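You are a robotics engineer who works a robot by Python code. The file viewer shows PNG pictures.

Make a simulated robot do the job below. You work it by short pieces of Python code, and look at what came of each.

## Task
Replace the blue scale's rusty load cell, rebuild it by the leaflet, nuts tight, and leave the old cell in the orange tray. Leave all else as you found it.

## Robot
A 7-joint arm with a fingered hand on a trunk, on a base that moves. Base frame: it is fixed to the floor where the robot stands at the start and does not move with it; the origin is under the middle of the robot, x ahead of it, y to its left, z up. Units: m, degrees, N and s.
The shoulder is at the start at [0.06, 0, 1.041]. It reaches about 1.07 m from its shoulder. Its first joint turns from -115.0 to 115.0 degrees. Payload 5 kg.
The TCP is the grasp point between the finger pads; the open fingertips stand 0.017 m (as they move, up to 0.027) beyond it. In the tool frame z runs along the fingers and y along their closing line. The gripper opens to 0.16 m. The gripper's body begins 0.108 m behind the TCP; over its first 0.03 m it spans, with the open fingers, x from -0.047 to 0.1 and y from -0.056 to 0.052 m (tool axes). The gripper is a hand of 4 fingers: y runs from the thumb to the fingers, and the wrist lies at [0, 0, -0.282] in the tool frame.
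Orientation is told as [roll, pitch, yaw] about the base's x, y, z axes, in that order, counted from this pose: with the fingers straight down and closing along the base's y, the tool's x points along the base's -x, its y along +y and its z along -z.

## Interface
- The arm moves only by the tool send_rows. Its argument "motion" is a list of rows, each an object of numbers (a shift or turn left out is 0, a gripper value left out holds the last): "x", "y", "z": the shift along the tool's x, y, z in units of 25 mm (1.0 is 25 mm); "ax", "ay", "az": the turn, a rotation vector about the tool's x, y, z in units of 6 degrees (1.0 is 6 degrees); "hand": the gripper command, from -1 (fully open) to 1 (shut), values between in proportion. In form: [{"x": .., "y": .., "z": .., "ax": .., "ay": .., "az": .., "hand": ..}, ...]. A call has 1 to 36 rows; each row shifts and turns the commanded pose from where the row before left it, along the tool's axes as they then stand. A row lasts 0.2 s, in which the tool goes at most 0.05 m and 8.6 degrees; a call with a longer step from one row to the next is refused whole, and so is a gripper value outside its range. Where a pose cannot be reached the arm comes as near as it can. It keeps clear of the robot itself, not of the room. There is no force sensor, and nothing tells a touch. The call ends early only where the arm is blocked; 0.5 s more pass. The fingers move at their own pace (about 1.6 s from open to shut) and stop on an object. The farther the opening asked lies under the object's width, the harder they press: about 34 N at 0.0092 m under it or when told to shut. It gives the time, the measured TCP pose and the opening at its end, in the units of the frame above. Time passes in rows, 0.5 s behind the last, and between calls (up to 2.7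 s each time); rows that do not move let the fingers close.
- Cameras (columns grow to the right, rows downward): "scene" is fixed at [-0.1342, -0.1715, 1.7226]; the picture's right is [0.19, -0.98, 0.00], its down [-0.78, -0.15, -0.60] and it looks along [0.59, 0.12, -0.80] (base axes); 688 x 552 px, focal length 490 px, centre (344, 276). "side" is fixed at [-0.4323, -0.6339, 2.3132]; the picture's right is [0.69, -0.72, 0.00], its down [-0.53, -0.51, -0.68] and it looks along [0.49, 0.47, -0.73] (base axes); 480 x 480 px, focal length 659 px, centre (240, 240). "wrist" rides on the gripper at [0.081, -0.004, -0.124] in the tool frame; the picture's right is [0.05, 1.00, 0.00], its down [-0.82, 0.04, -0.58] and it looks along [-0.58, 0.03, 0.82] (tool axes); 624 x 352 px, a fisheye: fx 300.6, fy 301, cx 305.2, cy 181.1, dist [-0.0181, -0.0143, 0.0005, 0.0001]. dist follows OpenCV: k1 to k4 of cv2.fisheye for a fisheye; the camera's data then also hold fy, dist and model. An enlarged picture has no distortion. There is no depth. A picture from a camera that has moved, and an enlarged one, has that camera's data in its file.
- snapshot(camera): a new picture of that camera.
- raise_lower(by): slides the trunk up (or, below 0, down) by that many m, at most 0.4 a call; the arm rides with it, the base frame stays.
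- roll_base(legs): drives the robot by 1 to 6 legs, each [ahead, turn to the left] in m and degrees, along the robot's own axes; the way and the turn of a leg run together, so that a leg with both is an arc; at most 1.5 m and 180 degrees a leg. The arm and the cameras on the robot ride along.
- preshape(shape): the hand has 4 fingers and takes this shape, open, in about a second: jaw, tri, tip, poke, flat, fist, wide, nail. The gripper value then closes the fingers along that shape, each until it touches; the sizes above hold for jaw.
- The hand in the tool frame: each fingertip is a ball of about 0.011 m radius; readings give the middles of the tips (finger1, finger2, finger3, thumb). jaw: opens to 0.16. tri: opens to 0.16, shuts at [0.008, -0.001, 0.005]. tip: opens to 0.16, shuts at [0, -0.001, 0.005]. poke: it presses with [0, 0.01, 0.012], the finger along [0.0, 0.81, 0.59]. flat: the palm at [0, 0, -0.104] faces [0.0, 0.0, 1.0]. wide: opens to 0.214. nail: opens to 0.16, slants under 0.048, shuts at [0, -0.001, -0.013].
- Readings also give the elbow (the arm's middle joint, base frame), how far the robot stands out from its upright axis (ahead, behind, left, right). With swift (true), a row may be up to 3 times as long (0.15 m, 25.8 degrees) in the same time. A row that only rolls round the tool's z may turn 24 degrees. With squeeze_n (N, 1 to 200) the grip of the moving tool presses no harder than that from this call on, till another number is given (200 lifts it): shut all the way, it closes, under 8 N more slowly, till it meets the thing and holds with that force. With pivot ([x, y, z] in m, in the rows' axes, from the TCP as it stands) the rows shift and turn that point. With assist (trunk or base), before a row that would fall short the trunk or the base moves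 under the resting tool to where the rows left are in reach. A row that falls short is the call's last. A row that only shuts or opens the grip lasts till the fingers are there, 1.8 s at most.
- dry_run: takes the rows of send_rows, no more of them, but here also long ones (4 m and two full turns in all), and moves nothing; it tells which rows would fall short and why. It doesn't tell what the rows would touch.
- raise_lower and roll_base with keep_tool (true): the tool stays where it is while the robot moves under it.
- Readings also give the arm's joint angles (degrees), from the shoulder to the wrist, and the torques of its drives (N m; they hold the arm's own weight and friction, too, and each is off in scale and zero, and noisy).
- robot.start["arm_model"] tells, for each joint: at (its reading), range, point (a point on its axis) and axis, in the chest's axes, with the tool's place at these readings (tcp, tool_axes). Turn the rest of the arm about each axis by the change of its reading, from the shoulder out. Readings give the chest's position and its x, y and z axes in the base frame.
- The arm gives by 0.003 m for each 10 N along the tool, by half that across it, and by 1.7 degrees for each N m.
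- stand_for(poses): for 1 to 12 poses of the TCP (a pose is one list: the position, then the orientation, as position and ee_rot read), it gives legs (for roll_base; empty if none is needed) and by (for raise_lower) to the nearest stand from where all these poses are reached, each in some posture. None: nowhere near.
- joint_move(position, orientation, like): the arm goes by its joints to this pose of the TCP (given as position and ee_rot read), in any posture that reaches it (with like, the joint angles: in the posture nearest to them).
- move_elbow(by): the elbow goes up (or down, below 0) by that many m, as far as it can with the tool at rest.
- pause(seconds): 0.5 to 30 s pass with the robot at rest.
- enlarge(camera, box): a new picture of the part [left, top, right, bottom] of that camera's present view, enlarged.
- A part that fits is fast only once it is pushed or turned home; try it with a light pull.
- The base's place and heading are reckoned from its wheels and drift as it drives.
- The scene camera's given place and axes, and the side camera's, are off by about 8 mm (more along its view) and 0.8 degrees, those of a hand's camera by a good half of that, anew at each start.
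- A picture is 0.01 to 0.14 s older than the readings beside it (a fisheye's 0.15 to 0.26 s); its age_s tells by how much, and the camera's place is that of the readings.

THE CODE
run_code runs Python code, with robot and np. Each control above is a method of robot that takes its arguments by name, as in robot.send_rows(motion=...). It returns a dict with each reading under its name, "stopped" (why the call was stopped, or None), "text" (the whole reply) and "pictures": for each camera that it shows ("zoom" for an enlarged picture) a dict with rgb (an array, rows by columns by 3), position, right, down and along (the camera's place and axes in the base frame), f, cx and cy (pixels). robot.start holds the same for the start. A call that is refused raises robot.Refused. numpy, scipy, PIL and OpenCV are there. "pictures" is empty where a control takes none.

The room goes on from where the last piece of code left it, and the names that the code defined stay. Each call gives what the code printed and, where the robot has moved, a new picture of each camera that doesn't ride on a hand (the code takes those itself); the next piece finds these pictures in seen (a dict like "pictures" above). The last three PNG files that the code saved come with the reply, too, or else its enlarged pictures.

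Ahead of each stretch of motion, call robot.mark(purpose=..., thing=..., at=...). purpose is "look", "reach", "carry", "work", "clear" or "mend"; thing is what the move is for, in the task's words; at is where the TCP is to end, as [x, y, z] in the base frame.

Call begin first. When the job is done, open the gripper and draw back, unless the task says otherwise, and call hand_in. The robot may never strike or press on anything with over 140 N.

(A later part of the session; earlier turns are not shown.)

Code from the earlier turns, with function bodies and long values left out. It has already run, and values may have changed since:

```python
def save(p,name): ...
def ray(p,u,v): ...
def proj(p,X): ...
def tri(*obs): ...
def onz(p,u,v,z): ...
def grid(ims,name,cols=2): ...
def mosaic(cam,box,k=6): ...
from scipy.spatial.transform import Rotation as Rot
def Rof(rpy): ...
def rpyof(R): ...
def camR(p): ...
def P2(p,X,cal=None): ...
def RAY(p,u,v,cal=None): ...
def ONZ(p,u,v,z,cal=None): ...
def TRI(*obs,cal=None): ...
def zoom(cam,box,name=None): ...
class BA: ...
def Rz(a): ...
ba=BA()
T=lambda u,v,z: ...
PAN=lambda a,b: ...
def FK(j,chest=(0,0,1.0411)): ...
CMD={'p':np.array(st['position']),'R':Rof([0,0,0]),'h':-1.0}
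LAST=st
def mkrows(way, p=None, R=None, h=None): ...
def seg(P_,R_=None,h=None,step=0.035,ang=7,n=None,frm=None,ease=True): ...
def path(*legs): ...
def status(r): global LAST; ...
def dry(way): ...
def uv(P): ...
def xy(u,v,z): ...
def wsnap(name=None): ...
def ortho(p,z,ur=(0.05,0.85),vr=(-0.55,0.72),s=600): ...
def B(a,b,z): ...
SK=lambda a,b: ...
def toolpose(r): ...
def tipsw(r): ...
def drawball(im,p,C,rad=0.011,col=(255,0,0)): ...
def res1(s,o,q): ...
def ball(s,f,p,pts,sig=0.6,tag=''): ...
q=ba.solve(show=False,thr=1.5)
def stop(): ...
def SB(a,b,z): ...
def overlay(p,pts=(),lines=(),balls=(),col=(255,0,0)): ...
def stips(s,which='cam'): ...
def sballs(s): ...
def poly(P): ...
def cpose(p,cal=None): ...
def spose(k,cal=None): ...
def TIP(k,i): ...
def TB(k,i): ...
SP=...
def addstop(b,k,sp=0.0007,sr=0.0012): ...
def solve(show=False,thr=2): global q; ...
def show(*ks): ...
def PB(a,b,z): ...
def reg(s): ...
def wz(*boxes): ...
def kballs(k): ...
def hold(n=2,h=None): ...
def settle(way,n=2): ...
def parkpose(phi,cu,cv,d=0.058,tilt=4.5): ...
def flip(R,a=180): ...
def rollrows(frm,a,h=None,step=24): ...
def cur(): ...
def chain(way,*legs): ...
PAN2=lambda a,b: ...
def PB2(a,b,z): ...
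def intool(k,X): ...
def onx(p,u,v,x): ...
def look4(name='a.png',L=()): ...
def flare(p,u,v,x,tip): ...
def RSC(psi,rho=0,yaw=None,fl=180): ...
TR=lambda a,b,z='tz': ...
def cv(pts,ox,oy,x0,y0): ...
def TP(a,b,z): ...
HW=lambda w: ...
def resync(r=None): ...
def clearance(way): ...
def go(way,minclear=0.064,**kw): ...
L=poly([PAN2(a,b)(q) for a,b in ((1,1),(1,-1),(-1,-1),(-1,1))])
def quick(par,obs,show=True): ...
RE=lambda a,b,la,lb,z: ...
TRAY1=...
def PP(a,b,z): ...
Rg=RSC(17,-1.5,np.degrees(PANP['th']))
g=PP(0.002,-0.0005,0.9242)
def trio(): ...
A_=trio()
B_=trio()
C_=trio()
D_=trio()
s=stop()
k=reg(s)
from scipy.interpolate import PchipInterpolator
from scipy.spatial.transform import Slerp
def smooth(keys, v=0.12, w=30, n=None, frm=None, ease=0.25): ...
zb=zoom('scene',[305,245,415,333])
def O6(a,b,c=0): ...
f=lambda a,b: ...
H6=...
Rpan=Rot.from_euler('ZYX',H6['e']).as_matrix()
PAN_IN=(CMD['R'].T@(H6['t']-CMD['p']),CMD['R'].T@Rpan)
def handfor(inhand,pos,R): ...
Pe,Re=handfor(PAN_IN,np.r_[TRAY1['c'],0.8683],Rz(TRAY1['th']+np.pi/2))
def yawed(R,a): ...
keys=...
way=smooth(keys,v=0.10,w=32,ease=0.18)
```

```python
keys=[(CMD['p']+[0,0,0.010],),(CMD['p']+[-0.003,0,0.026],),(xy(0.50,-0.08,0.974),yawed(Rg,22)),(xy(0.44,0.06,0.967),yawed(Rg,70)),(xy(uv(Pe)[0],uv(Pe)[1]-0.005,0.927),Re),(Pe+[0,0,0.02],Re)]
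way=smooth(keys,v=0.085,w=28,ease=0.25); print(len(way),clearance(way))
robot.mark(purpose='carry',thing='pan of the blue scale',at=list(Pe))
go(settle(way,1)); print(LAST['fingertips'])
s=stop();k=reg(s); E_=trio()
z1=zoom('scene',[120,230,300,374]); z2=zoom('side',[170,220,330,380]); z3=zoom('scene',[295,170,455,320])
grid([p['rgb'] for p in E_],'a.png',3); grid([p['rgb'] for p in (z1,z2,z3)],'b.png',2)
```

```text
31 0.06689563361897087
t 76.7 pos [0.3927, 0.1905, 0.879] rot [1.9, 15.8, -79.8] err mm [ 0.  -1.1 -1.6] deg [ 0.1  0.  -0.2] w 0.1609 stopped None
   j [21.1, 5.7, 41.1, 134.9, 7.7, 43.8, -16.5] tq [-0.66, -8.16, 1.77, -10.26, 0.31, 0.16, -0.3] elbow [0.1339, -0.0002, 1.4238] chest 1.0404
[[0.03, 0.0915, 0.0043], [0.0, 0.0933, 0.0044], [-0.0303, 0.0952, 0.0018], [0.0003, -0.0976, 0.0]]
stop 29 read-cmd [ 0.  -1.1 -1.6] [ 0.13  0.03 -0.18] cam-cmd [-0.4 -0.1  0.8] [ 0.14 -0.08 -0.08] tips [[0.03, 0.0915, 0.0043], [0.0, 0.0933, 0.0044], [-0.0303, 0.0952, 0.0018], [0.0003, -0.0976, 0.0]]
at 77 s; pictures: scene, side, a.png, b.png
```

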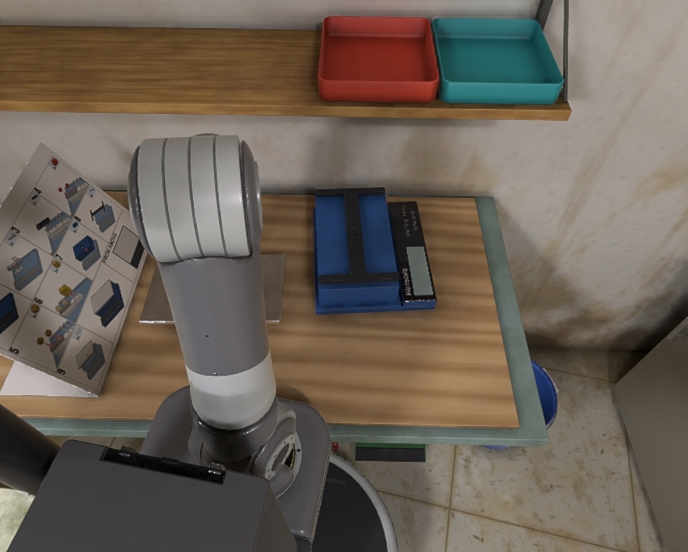

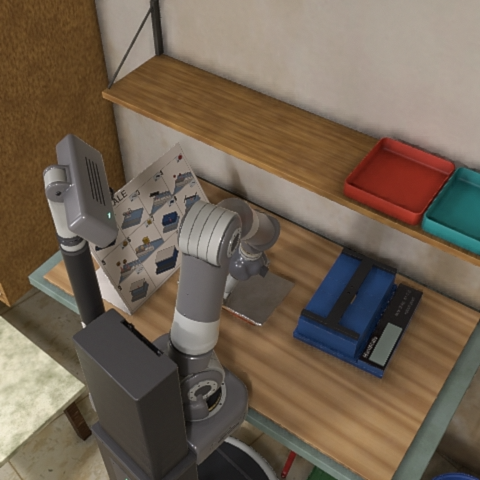

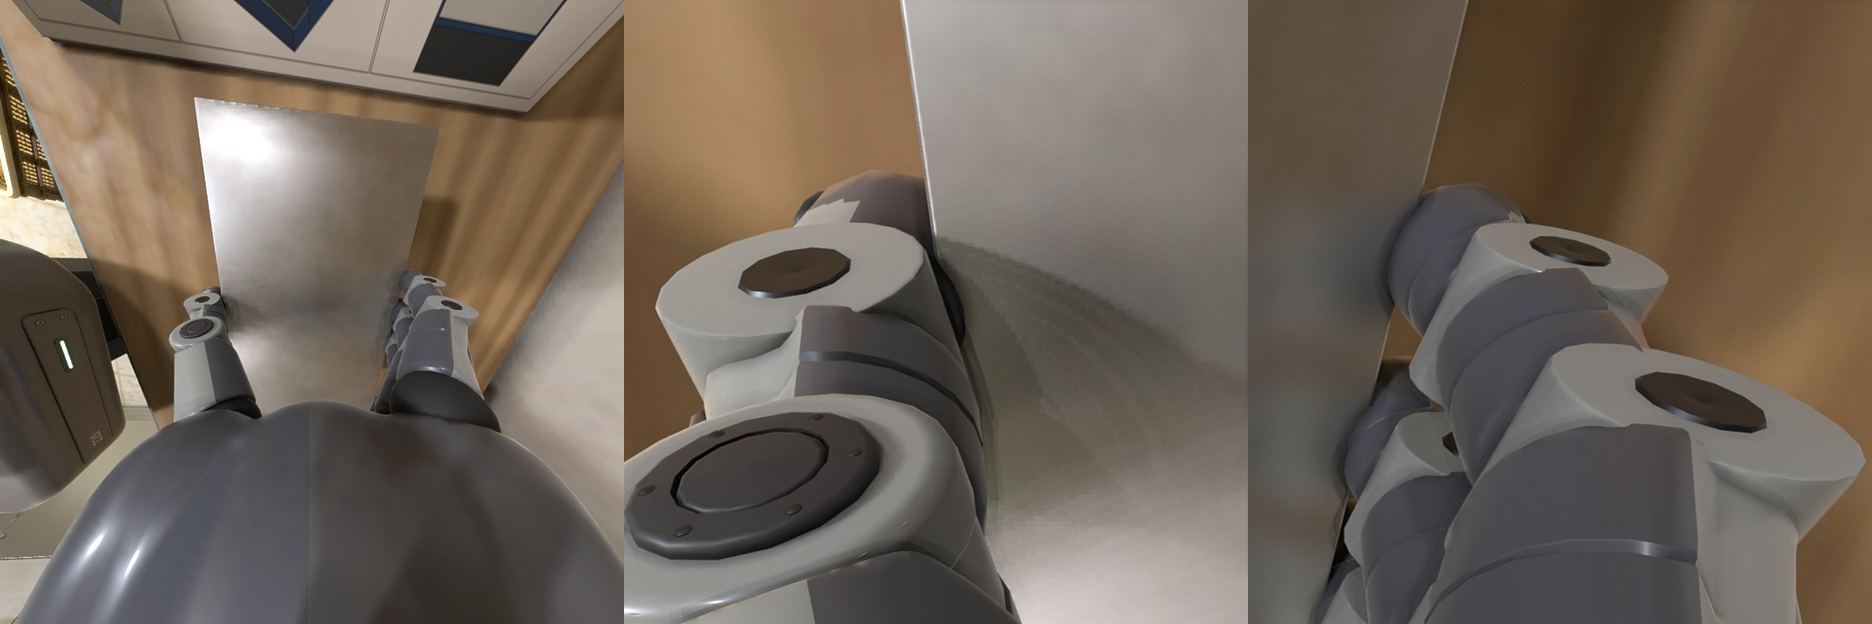

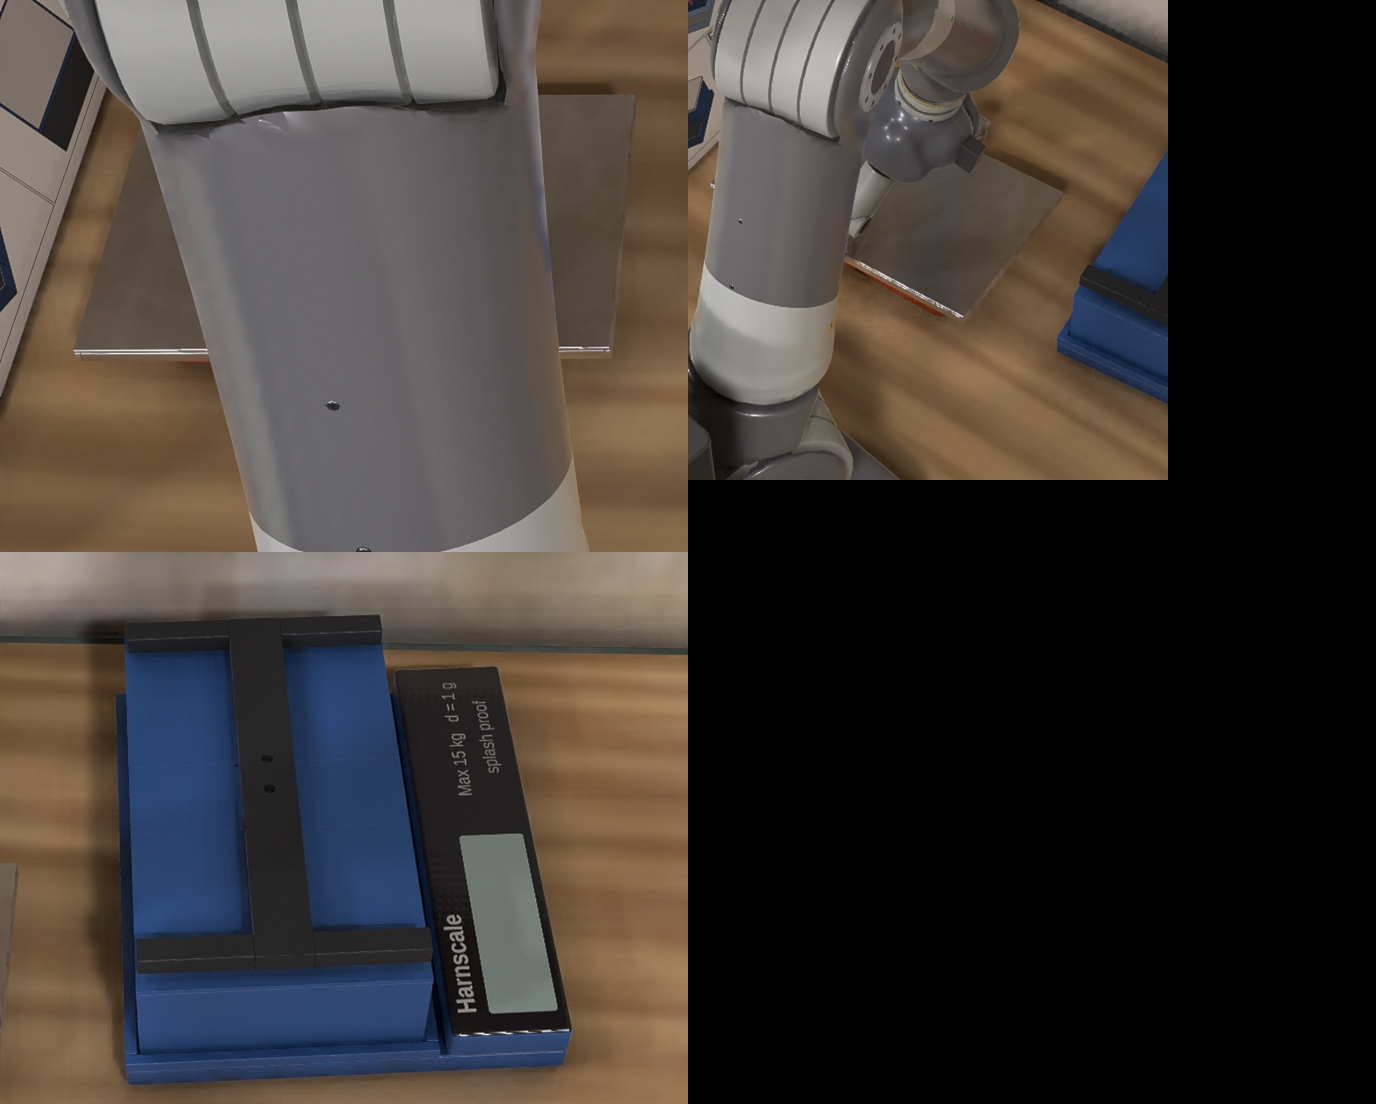

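```python
H7=quick(dict(t=[0.392,0.19,0.885],e=[1.75,0,0]),[('p',f(1,1),E_[0],195,97,1),('p',f(1,-1),E_[0],439,128,1),('l',f(1,1),f(-1,1),E_[1],[[277,5],[308,220]]),('l',f(1,-1),f(-1,-1),E_[2],[[220,5],[176,190]]),('p',f(1,1),z1,75,351),('p',f(-1,1),z1,611,349),('p',f(-1,-1),z1,636,95)])
print(np.degrees(H7['e']),TRAY1)
carS=zoom('scene',[305,175,420,305]); carD=zoom('side',[290,240,405,355]); carS2=zoom('scene',[300,245,415,325]); carS3=zoom('scene',[300,175,415,255])
Rpan=Rot.from_euler('ZYX',H7['e']).as_matrix()
PAN_IN=(CMD['R'].T@(H7['t']-CMD['p']),CMD['R'].T@Rpan)
Pe,Re=handfor(PAN_IN,np.r_[TRAY1['c'],0.8683],Rz(TRAY1['th']+np.pi/2)); print(Pe,rpyof(Re))
print((Pe+np.array(LAST['fingertips'])@Re.T)[:,2]-0.012)
go(settle(smooth([(Pe+[0,0,0.006],Re),(Pe+[0,0,-0.001],Re)],v=0.03,w=10),1))
```

```text
cost 2.5628123384594543 14
{'t': array([0.3908, 0.189 , 0.8874]), 'e': array([1.745e+00, 2.590e-02, 1.700e-03])} {'t': array([0.0003, 0.0003, 0.0002]), 'e': array([0.0024, 0.0038, 0.0045])}
[9.99822275e+01 1.48587099e+00 9.48266938e-02] {'c': array([0.39228259, 0.19104421]), 'th': np.float64(0.17623597671523022)}
[0.39407853 0.19388978 0.86152594] [  2.01478286  17.15405342 -79.46619322]
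[0.85734182 0.84845853 0.84206843 0.84633571]
t 78.1 pos [0.3935, 0.1931, 0.8603] rot [1.9, 17.4, -79.7] err mm [-0.6 -0.8 -0.2] deg [ 0.2  0.2 -0.2] w 0.1609 stopped None
   j [25.6, 10.1, 45.7, 135.7, 7.3, 39.2, -15.0] tq [-0.73, -8.03, 2.33, -9.69, 0.28, 0.03, -0.31] elbow [0.1582, -0.0145, 1.4139] chest 1.0399
at 78 s; pictures: scene, side, 410_zoom.png, 411_zoom.png, 412_zoom.png
```

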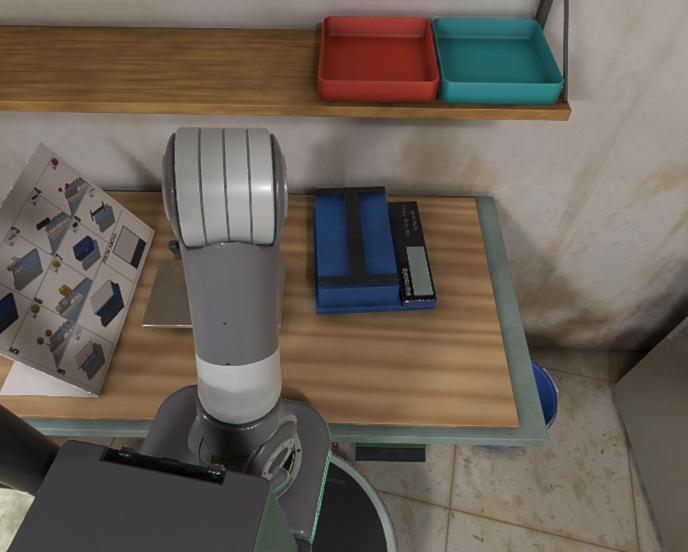

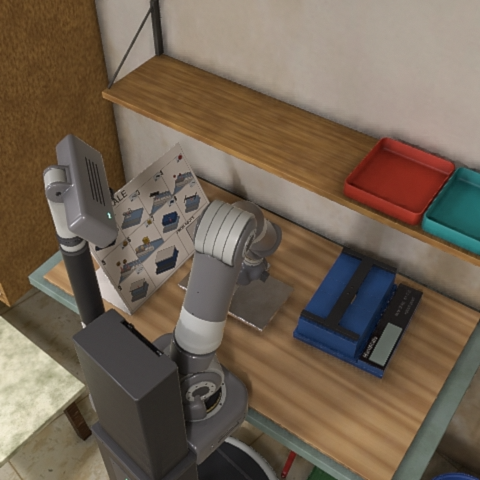

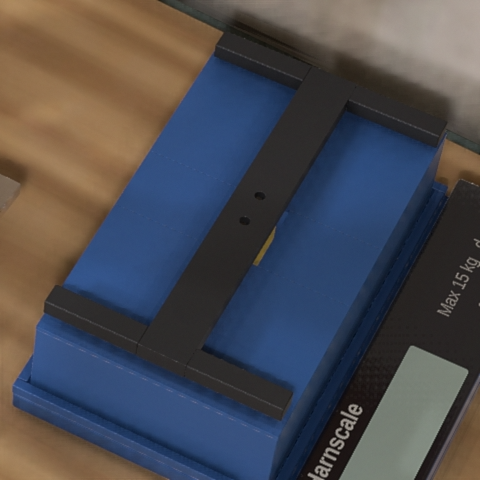

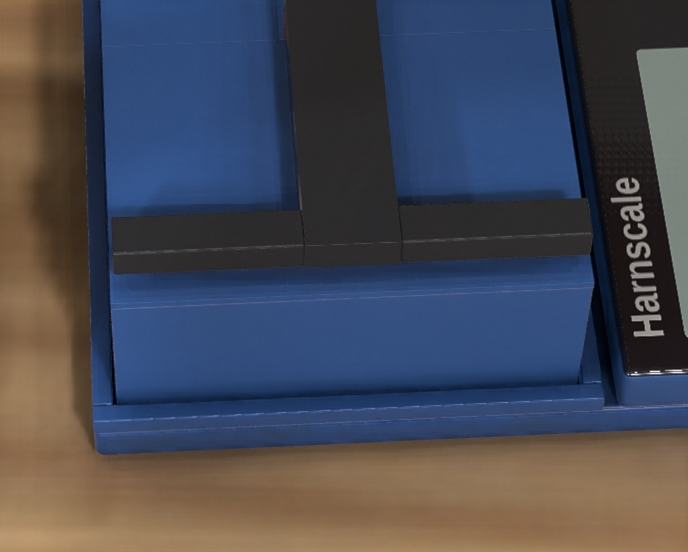

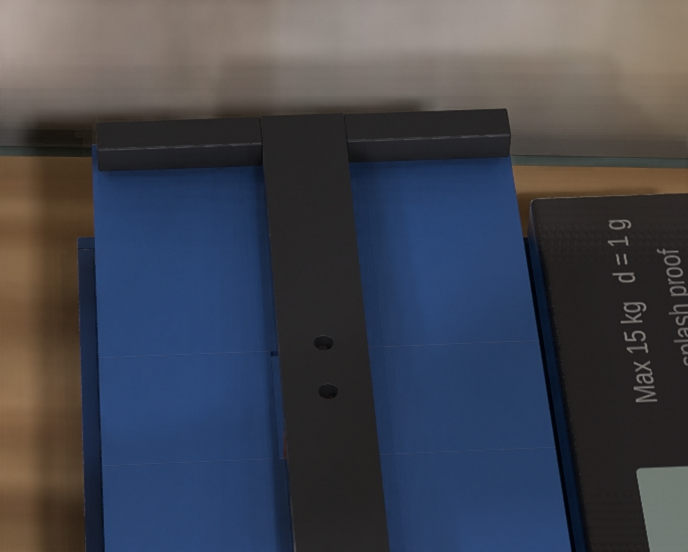

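```python
robot.mark(purpose='clear',thing='pan of the blue scale',at=list(CMD['p']+[0,0,0.05]))
p0=CMD['p'].copy()
go(chain([],dict(P_=p0+[0,0,-0.0015],n=1),dict(P_=p0+[0,0,-0.0015],h=-0.85,n=1),dict(P_=p0+[0,0,-0.0015],n=1)))
PAN_PARK=(p0.copy(),CMD['R'].copy())
s=stop();k=reg(s); F_=trio(); z1=zoom('scene',[120,230,300,374])
Lp=poly([np.r_[TRAY1['c'],0.8683]+Rz(TRAY1['th']+np.pi/2)@np.array([a*q['pl'],b*q['pw'],0]) for a,b in ((1,1),(1,-1),(-1,-1),(-1,1))])
grid([overlay(p,lines=Lp) for p in F_+[z1]],'a.png',2)
ba.add(hc=[0.555,-0.073],hth=0.24,hl=0.135,hw=0.08,hx=0.016,hb=0.016,hz=0.934,hz0=0.922,hp=0.0125)
def HC(a,b,z='hz'):
    def f(q):
        return np.r_[q['hc'],0]+Rz(q['hth'])@np.array([a(q) if callable(a) else a*q['hl'],b(q) if callable(b) else b*q['hw'],q[z]])
    return f
inn=lambda s_:(lambda q:s_*(q['hl']-q['hx'])); bar=lambda s_:(lambda q:s_*q['hb']); hole=lambda s_:(lambda q:s_*q['hp'])
for f_,obs in [(HC(-1,1),[(carS2,113,254),(carD,45,301)]),(HC(-1,-1),[(carS2,592,235),(carD,285,407)]),(HC(inn(-1),1),[(carS2,112,218),(carD,56,285)]),(HC(inn(-1),-1),[(carS2,587,198),(carD,293,390)]),
  (HC(-1,1,'hz0'),[(carS2,114,274)]),(HC(-1,-1,'hz0'),[(carS2,590,253),(carD,282,420)]),(HC(-1,bar(1)),[(carS2,304,246)]),(HC(-1,bar(-1)),[(carS2,401,241)]),
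  (HC(1,1),[(carS3,97,123),(carD,226,32)]),(HC(1,-1),[(carS3,507,109),(carD,446,123)]),(HC(inn(1),1),[(carS3,98,150)]),(HC(inn(1),-1),[(carS3,510,136)]),(HC(inn(1),1,'hz0'),[(carS3,99,170)]),
  (HC(hole(1),0),[(carS3,323,343),(carD,260,196)]),(HC(hole(-1),0),[(carS3,328,391),(carD,244,221)])]:
    for p,u,v in obs: ba.pt(f_,p,u,v,1.5,'carrier')
ba.add(hz=(0.9345,0.001))
for kk in list(ba.par):
    if kk in SP and not any(o[2].get('stop')==kk for o in ba.obs) : del ba.par[kk],ba.pri[kk]
solve(); show('hc','hth','hl','hw','hx','hb','hz','hz0','hp','bc','bth','zc')
```

```text
t 80.2 pos [0.3939, 0.1926, 0.8595] rot [1.8, 17.4, -79.7] err mm [-0.2 -1.3  0.5] deg [ 0.2  0.2 -0.2] w 0.1978 stopped None
   j [25.4, 10.4, 45.5, 135.6, 7.0, 39.1, -14.7] tq [-0.22, -7.96, 2.22, -8.52, 0.14, 0.14, -0.36] elbow [0.1596, -0.0142, 1.4149] chest 1.0398
stop 30 read-cmd [-0.2 -1.3  0.5] [ 0.2   0.25 -0.17] cam-cmd [-0.9  0.6  0.4] [ 0.08  0.15 -0.11] tips [[0.0305, 0.109, -0.0058], [0.0001, 0.1098, -0.0077], [-0.0303, 0.1102, -0.007], [0.0004, -0.1113, -0.0089]]
  res wood nr scene [ 3.3 -0.7]
  res pan r3 wrist [-1.8  5.9]
  res p2 nr6 wrist [3.  3.2]
  res tray w6 wrist [ 2.8 -0.5]
  res carrier side [-0.9  3.2]
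cost 89.63363193205238 418
hc [ 0.5566 -0.074 ] +- [0.0009 0.0005]
hth 0.2382 +- 0.0021
hl 0.1314 +- 0.0004
hw 0.0798 +- 0.0002
hx 0.015 +- 0.0004
hb 0.0162 +- 0.0004
hz 0.935 +- 0.0009
hz0 0.924 +- 0.0011
hp 0.0117 +- 0.0005
bc [ 0.5555 -0.0736] +- [0.0005 0.0005]
bth 0.2429 +- 0.002
zc 0.9166 +- 0.0011
at 80 s; pictures: scene, side, a.png
```

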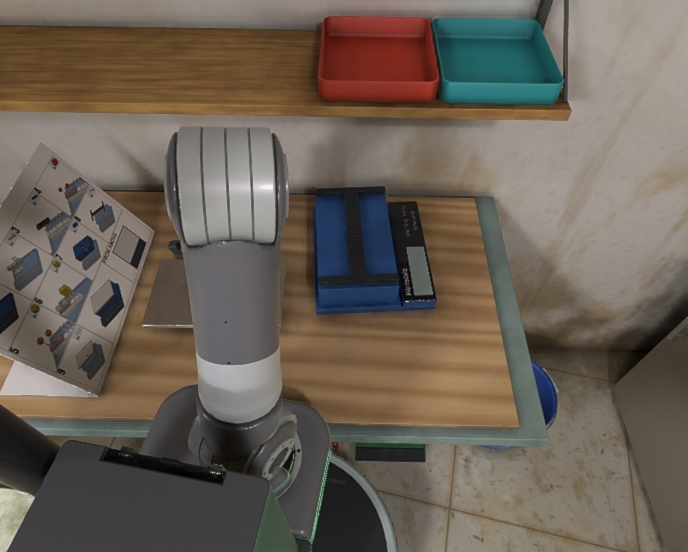

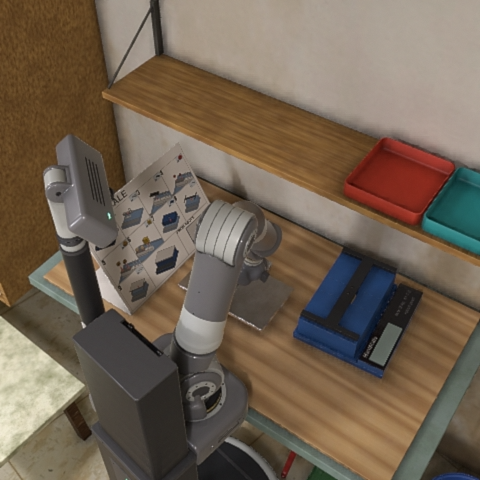

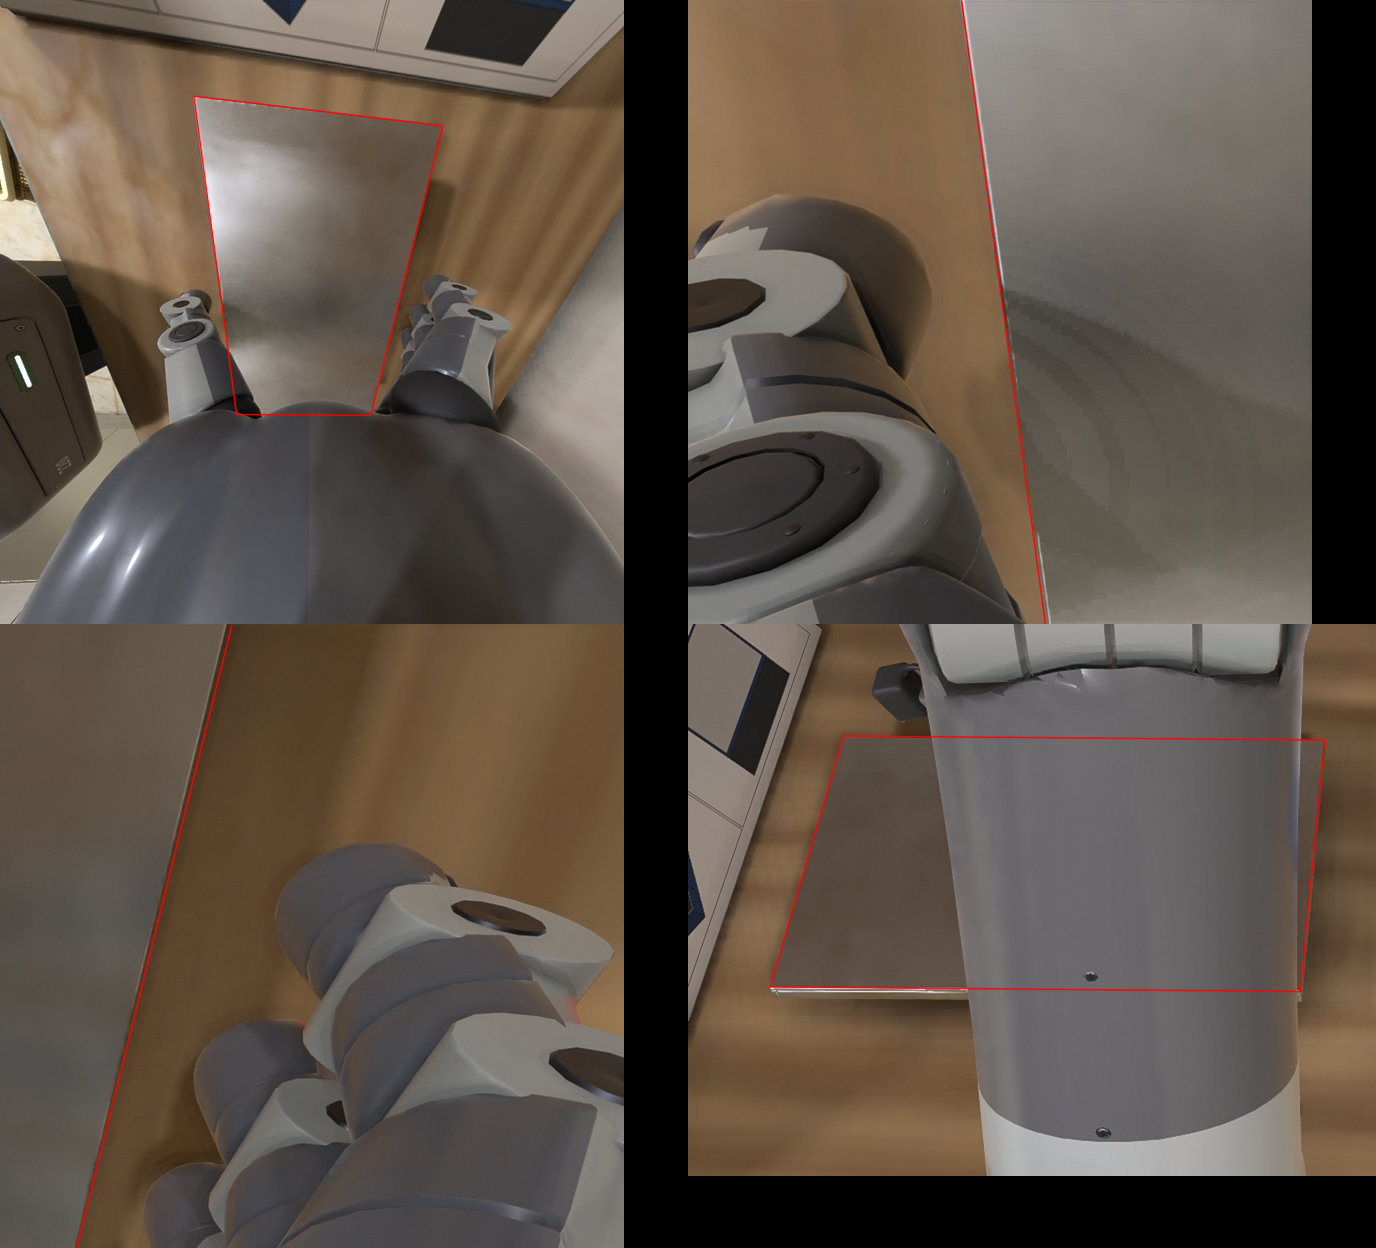

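```python
def HP(a,b,z): return np.r_[q['hc'],0]+Rz(q['hth'])@np.array([a,b,z])
CY=np.degrees(q['hth'])
go(smooth([(CMD['p']+[0,0,0.04],),(xy(0.43,0.09,0.955),yawed(CMD['R'],-10))],v=0.2,w=40))
robot.mark(purpose='reach',thing='pan carrier',at=list(HP(0,0,0.936)))
r=robot.preshape(shape='tip'); status(r); CMD['h']=-1; print(r['fingertips'])
Rc=RSC(17,0,CY)
way=smooth([(xy(0.49,-0.07,0.995),RSC(16,0,CY-0,135),HW(0.09)),(HP(-0.004,0,0.975),Rc,HW(0.056))],v=0.2,w=38)
print(len(way),clearance(way))
go(settle(way,2))
s=stop();k=reg(s)
CL=poly([HC(-1,1)(q),HC(-1,-1)(q),HC(inn(-1),-1)(q),HC(inn(-1),bar(-1))(q),HC(inn(1),bar(-1))(q),HC(inn(1),-1)(q),HC(1,-1)(q),HC(1,1)(q),HC(inn(1),1)(q),HC(inn(1),bar(1))(q),HC(inn(-1),bar(1))(q),HC(inn(-1),1)(q)])
w31=wz([0,0,624,352],[250,75,360,185]); z2=zoom('side',[290,220,420,350])
grid([overlay(p,lines=CL,pts=[HC(hole(1),0)(q),HC(hole(-1),0)(q)],balls=kballs(k)) for p in w31+[z2]],'a.png',3)
```

```text
t 81.5 pos [0.4088, 0.1596, 0.9561] rot [2.1, 17.3, -89.3] err mm [-0.7  0.5  1.1] deg [ 0.1 -0.1  0.1] w 0.1978 stopped None
   j [31.1, -6.0, 41.8, 131.3, 10.8, 59.7, -22.3] tq [-0.56, -3.89, 0.25, -10.84, 0.27, 0.06, -0.35] elbow [0.0637, 0.0274, 1.4294] chest 1.0398
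t 82.4 pos [0.4089, 0.1598, 0.9559] rot [2.1, 17.2, -89.3] err mm [-0.6  0.7  0.9] deg [ 0.  -0.1  0.1] w 0.1593 stopped None
   j [31.1, -5.9, 41.9, 131.3, 10.6, 59.6, -22.1] tq [-0.19, -4.27, -0.22, -10.98, 0.33, 0.18, -0.37] elbow [0.0644, 0.0267, 1.4289] chest 1.0398
[[0.0303, 0.1222, -0.0128], [0.0001, 0.0904, 0.0058], [-0.0298, 0.122, -0.0128], [0.0003, -0.0939, 0.0038]]
14 0.07482256636245116
t 85.9 pos [0.5526, -0.0739, 0.9759] rot [-0.2, 16.7, -166.3] err mm [-0.1  1.1  0.9] deg [0.1 0.3 0.1] w 0.055 stopped None
   j [44.0, 5.7, 32.6, 117.5, -6.7, 49.9, 47.1] tq [-0.12, -11.2, 1.53, -11.07, -0.03, -0.38, -0.38] elbow [0.1241, -0.0334, 1.4219] chest 1.0398
stop 31 read-cmd [-0.1  1.1  0.9] [0.12 0.34 0.11] cam-cmd [0.8 1.5 1.9] [0.14 0.23 0.43] tips [[0.0305, 0.1216, -0.0125], [-0.0004, 0.0381, 0.0073], [-0.0309, 0.1217, -0.0115], [0.0004, -0.041, 0.005]]
at 86 s; pictures: scene, side, a.png
```

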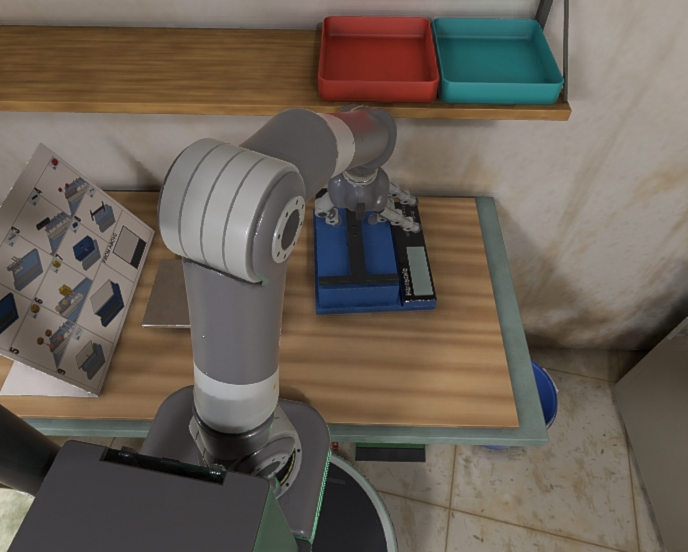

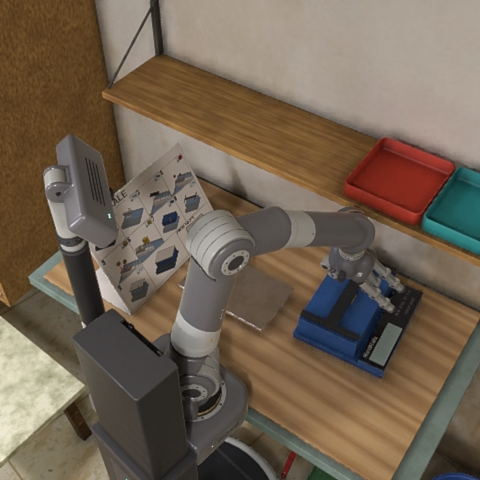

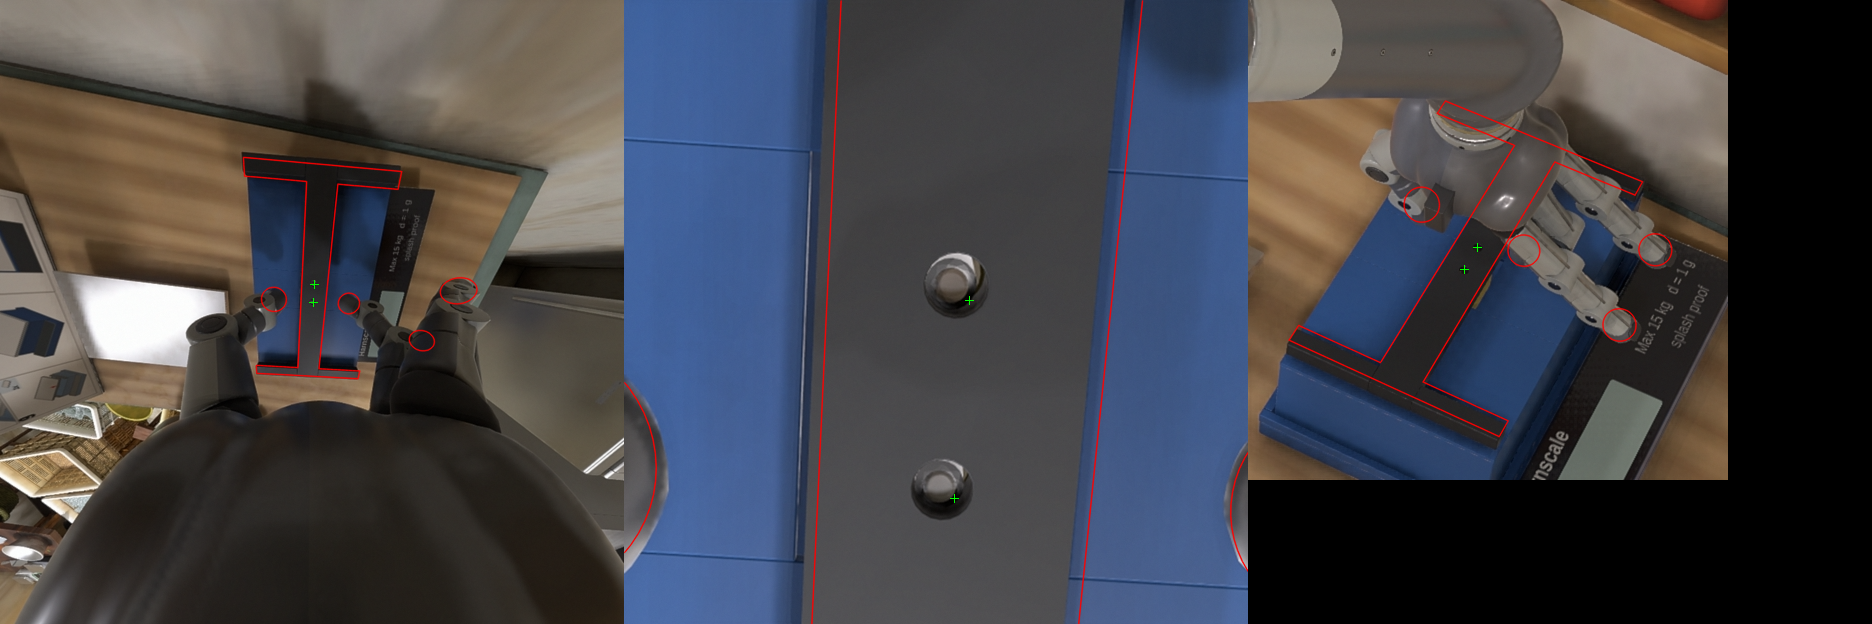

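```python
ps=[zoom('scene',[0,0,688,552]),zoom('side',[0,0,480,480])]
save(ps[0],'a.png'); save(ps[1],'b.png')
grid([overlay(w31[0],balls=kballs('s31')),w31[1]['rgb']],'c.png')
print(LAST['fingertips'],LAST['gripper_width'])
```

```text
[[0.0305, 0.1216, -0.0125], [-0.0004, 0.0381, 0.0073], [-0.0309, 0.1217, -0.0115], [0.0004, -0.041, 0.005]] 0.055
at 86 s; pictures: a.png, b.png, c.png
```

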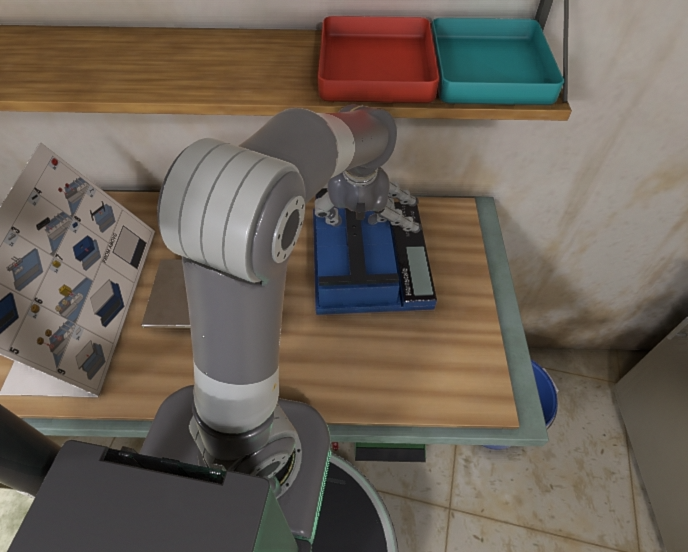

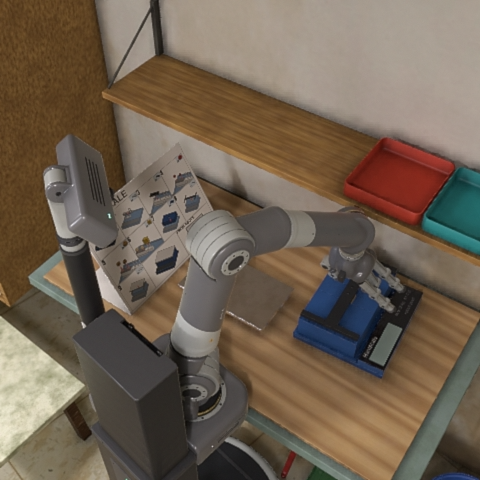

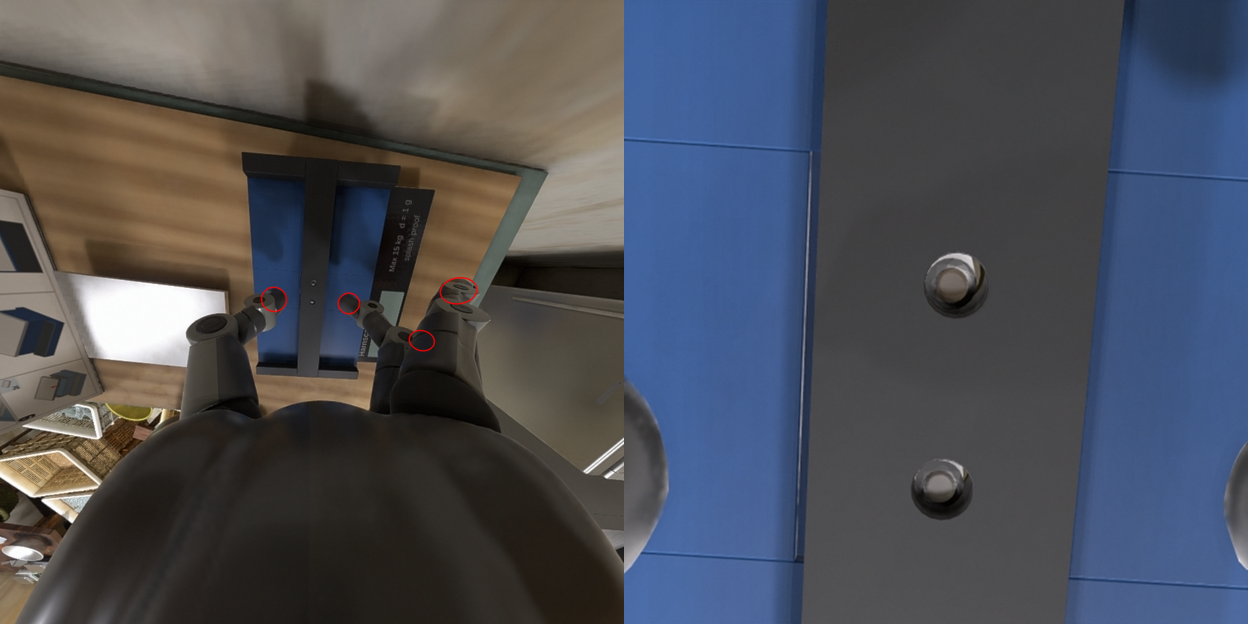

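```python
p=w31[1]
h1=ONZ(p,331,285,0.935);h2=ONZ(p,317,489,0.935)
HC0=(h1+h2)/2; print(h1,h2,np.linalg.norm(h1-h2),HC0,np.degrees(np.arctan2(*(h1-h2)[1::-1])))
for e in (((203,0),(178,624)),((502,0),(440,624))):
    a_,b_=ONZ(p,*e[0],0.935),ONZ(p,*e[1],0.935); print((a_-HP(0,0,0))@Rz(q['hth']),(b_-HP(0,0,0))@Rz(q['hth']))
print('spose-cmd',(spose('s31')[0]-CMD['p'])*1000)
ctr=(HC0+HP(0,0,0.935))/2*0+HC0*0.7+HP(0,0,0.935)*0.3
Pg=np.r_[ctr[:2],0]-np.r_[Rc[:2,2]*0.0058,0]+Rc[:,1]*0.001+[0,0,0.938]
print(Pg)
way=smooth([(Pg+[0,0,0.012],Rc,HW(0.05)),(Pg,Rc,HW(0.046))],v=0.06)
print(len(way),clearance(way))
robot.mark(purpose='reach',thing='pan carrier',at=Pg.tolist())
go(way+[(Pg,Rc,1.0)]+[(Pg,Rc,1.0)],squeeze_n=25)
s=stop();k=reg(s); w32=wz([0,0,624,352],[230,100,390,260])
grid([overlay(w32[0],balls=kballs(k)),overlay(w32[1],balls=kballs(k))],'a.png')
```

```text
[ 0.56912803 -0.06915857  0.935     ] [ 0.54586053 -0.07488239  0.935     ] 0.023961184841271008 [ 0.55749428 -0.07202048  0.935     ] 13.820376879126563
[0.04272874 0.01774883 0.935     ] [-0.02864496  0.01742696  0.935     ]
[ 0.0449471  -0.01442876  0.935     ] [-0.02648918 -0.01441933  0.935     ]
spose-cmd [0.38111623 1.3063949  1.38084806]
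[ 0.55580542 -0.07399927  0.938     ]
5 0.07201167369076608
t 88.1 pos [0.5539, -0.0737, 0.9385] rot [-0.4, 16.6, -166.2] err mm [-1.9  0.3  0.5] deg [0.3 0.5 0.3] w 0.0282 stopped None
   j [45.9, 9.6, 35.8, 119.8, -8.4, 43.4, 51.6] tq [0.16, -11.03, 1.96, -10.1, -0.26, -0.34, -0.44] elbow [0.1434, -0.0521, 1.4139] chest 1.0403
stop 32 read-cmd [-1.9  0.3  0.5] [0.28 0.48 0.26] cam-cmd [-0.3  2.7  0.8] [0.27 0.34 0.39] tips [[0.0305, 0.1251, -0.015], [-0.0001, 0.0265, 0.0073], [-0.0302, 0.1251, -0.0151], [-0.0006, -0.0278, 0.0037]]
at 88 s; pictures: scene, side, a.png
```

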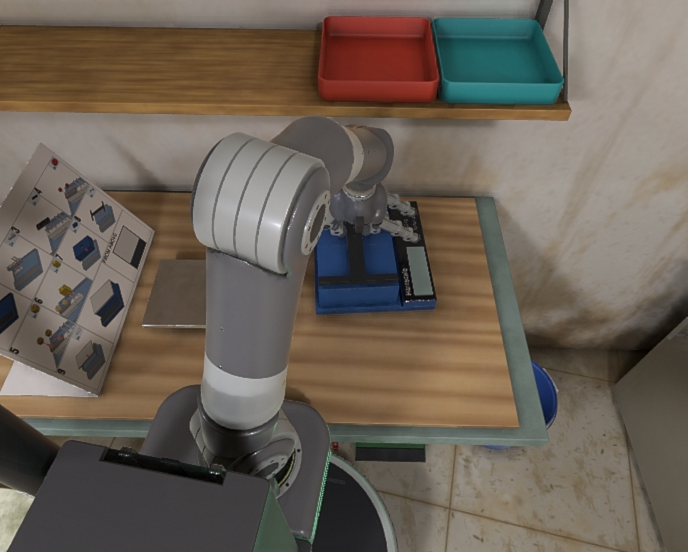

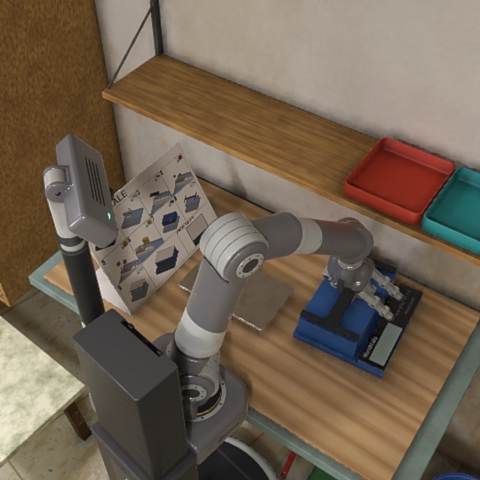

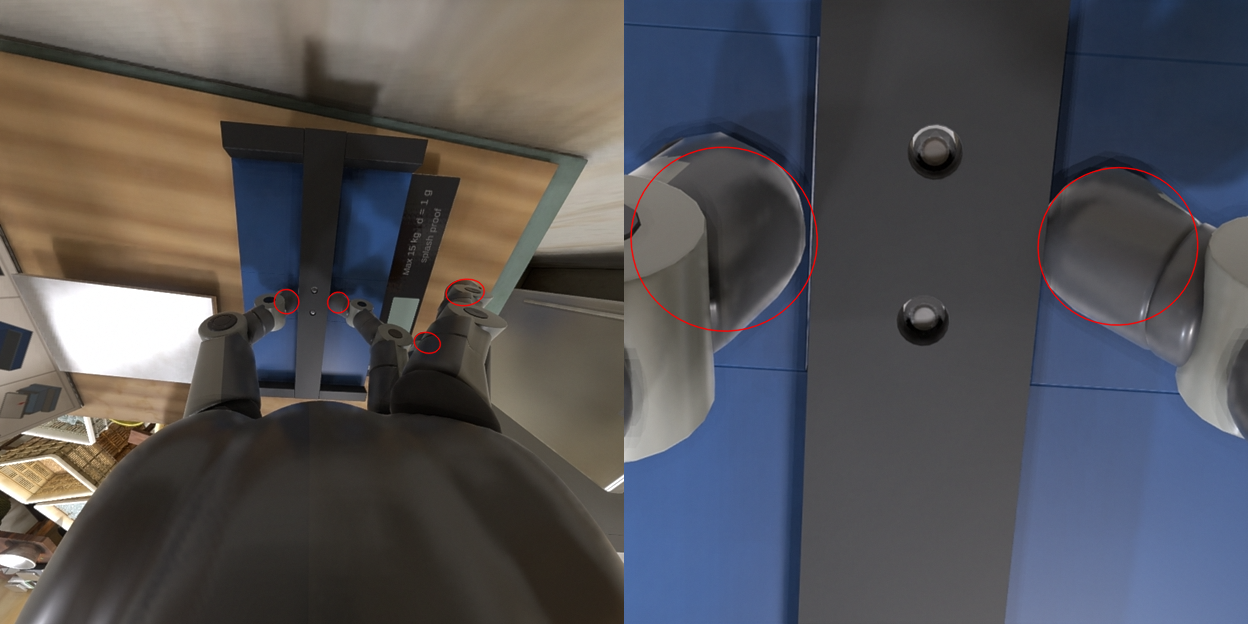

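```python
w32=wz([0,0,624,352],[230,100,390,260])
robot.mark(purpose='carry',thing='pan carrier',at=(Pg+[0,0,0.03]).tolist())
way=[(Pg+[0,0,z],Rc,1.0) for z in (0.002,0.005,0.009,0.014,0.021,0.027,0.03)]
go(settle(way,1))
s=stop();k=reg(s); w33=wz([0,0,624,352],[230,100,390,260])
grid([w33[0]['rgb'],w33[1]['rgb'],w32[1]['rgb'],zoom('side',[280,240,430,390])['rgb']],'a.png')
```

```text
t 90.0 pos [0.555, -0.0741, 0.9691] rot [-0.3, 16.7, -166.2] err mm [-0.8 -0.1  1.1] deg [0.2 0.4 0.2] w 0.0264 stopped None
   j [46.4, 6.8, 35.7, 117.8, -7.7, 48.6, 48.8] tq [-0.46, -11.06, 2.02, -12.38, 0.04, -0.44, -0.37] elbow [0.1329, -0.0392, 1.4184] chest 1.0402
stop 33 read-cmd [-0.8 -0.1  1.1] [0.21 0.36 0.24] cam-cmd [-0.9  1.8  0.5] [0.13 0.41 0.48] tips [[0.0299, 0.0998, 0.0032], [0.0001, 0.0235, 0.0062], [-0.0301, 0.0943, 0.0037], [0.0005, -0.0253, 0.0033]]
at 90 s; pictures: scene, side, a.png
```

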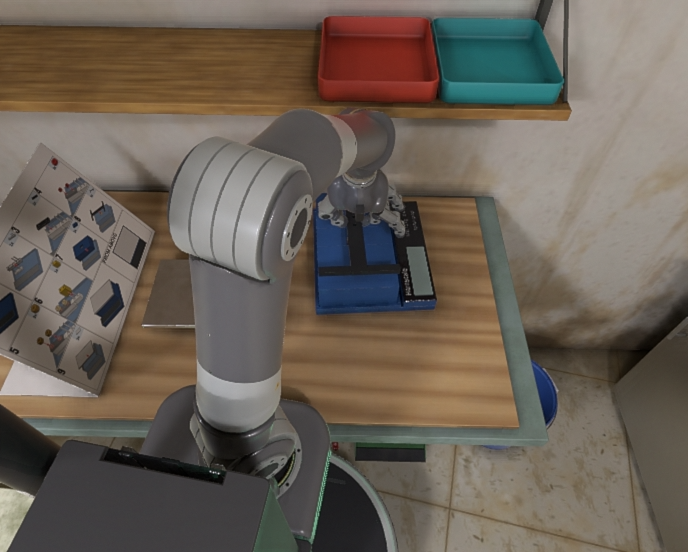

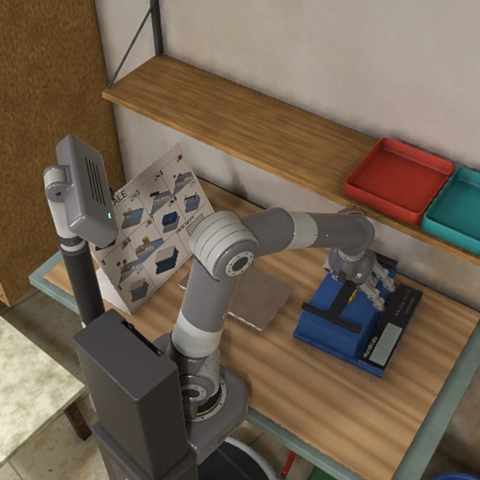

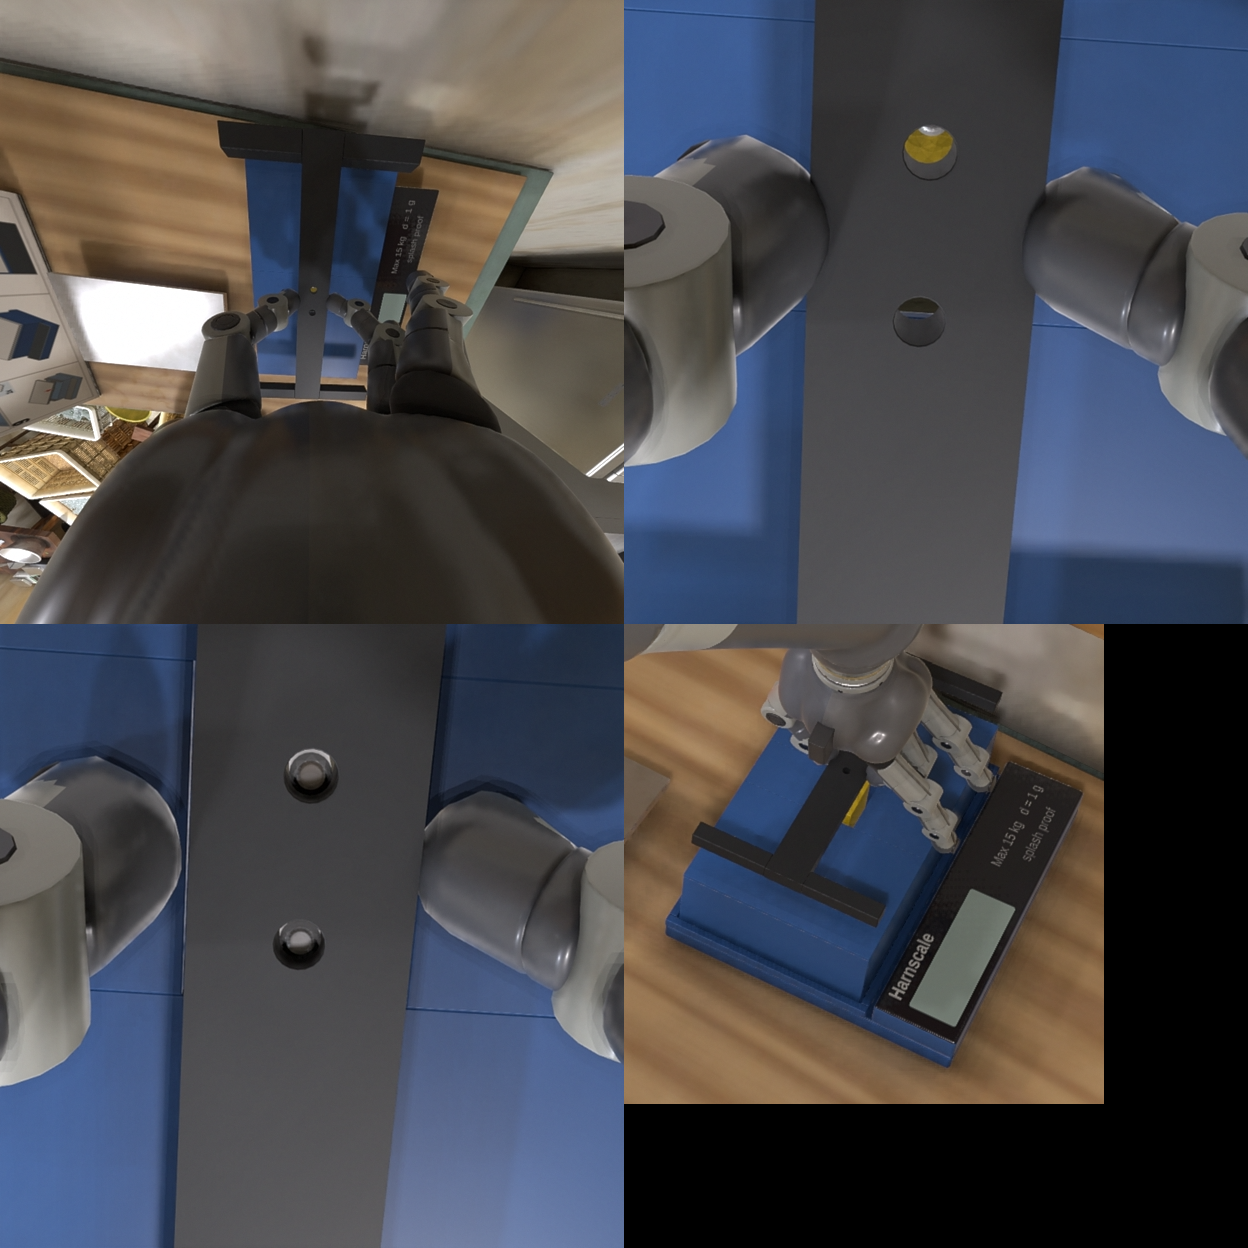

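```python
r=robot.snapshot(camera='wrist'); print(r['text'][:1500])
w33b=wz([0,0,624,352],[230,100,390,260])
grid([overlay(w33b[0],balls=kballs('s33')),overlay(w33b[1],balls=kballs('s33'))],'a.png')
print(LAST['text'])
```

```text
taken
clock: 90.0
position: [0.555, -0.0741, 0.9691]
ee_rot: [-0.3, 16.7, -166.2]
gripper_width: 0.0264
shape: tip
fingertips: [[0.0299, 0.0998, 0.0032], [0.0001, 0.0235, 0.0062], [-0.0301, 0.0943, 0.0037], [0.0005, -0.0253, 0.0033]]
joint angles: [46.4, 6.8, 35.7, 117.8, -7.7, 48.6, 48.8]
joint torques: [-0.46, -11.06, 2.02, -12.38, 0.04, -0.44, -0.37]
elbow: [0.1329, -0.0392, 1.4184]
joints allow a turn about the tool's z of: [120.0, -260.0]
trunk travel left (down, up): [-0.65, 0.34]
robot x, y, heading: [-0.0005, 0.0034, 0.0]
stands out: [0.623, 0.302, 0.345, 0.345]
chest position: [0.0015, -0.0002, 1.0402]
chest axes: [[1.0, 0.0, -0.0002], [0.0, 1.0, 0.0], [0.0002, 0.0, 1.0]]
at 90 s; pictures: a.png
```

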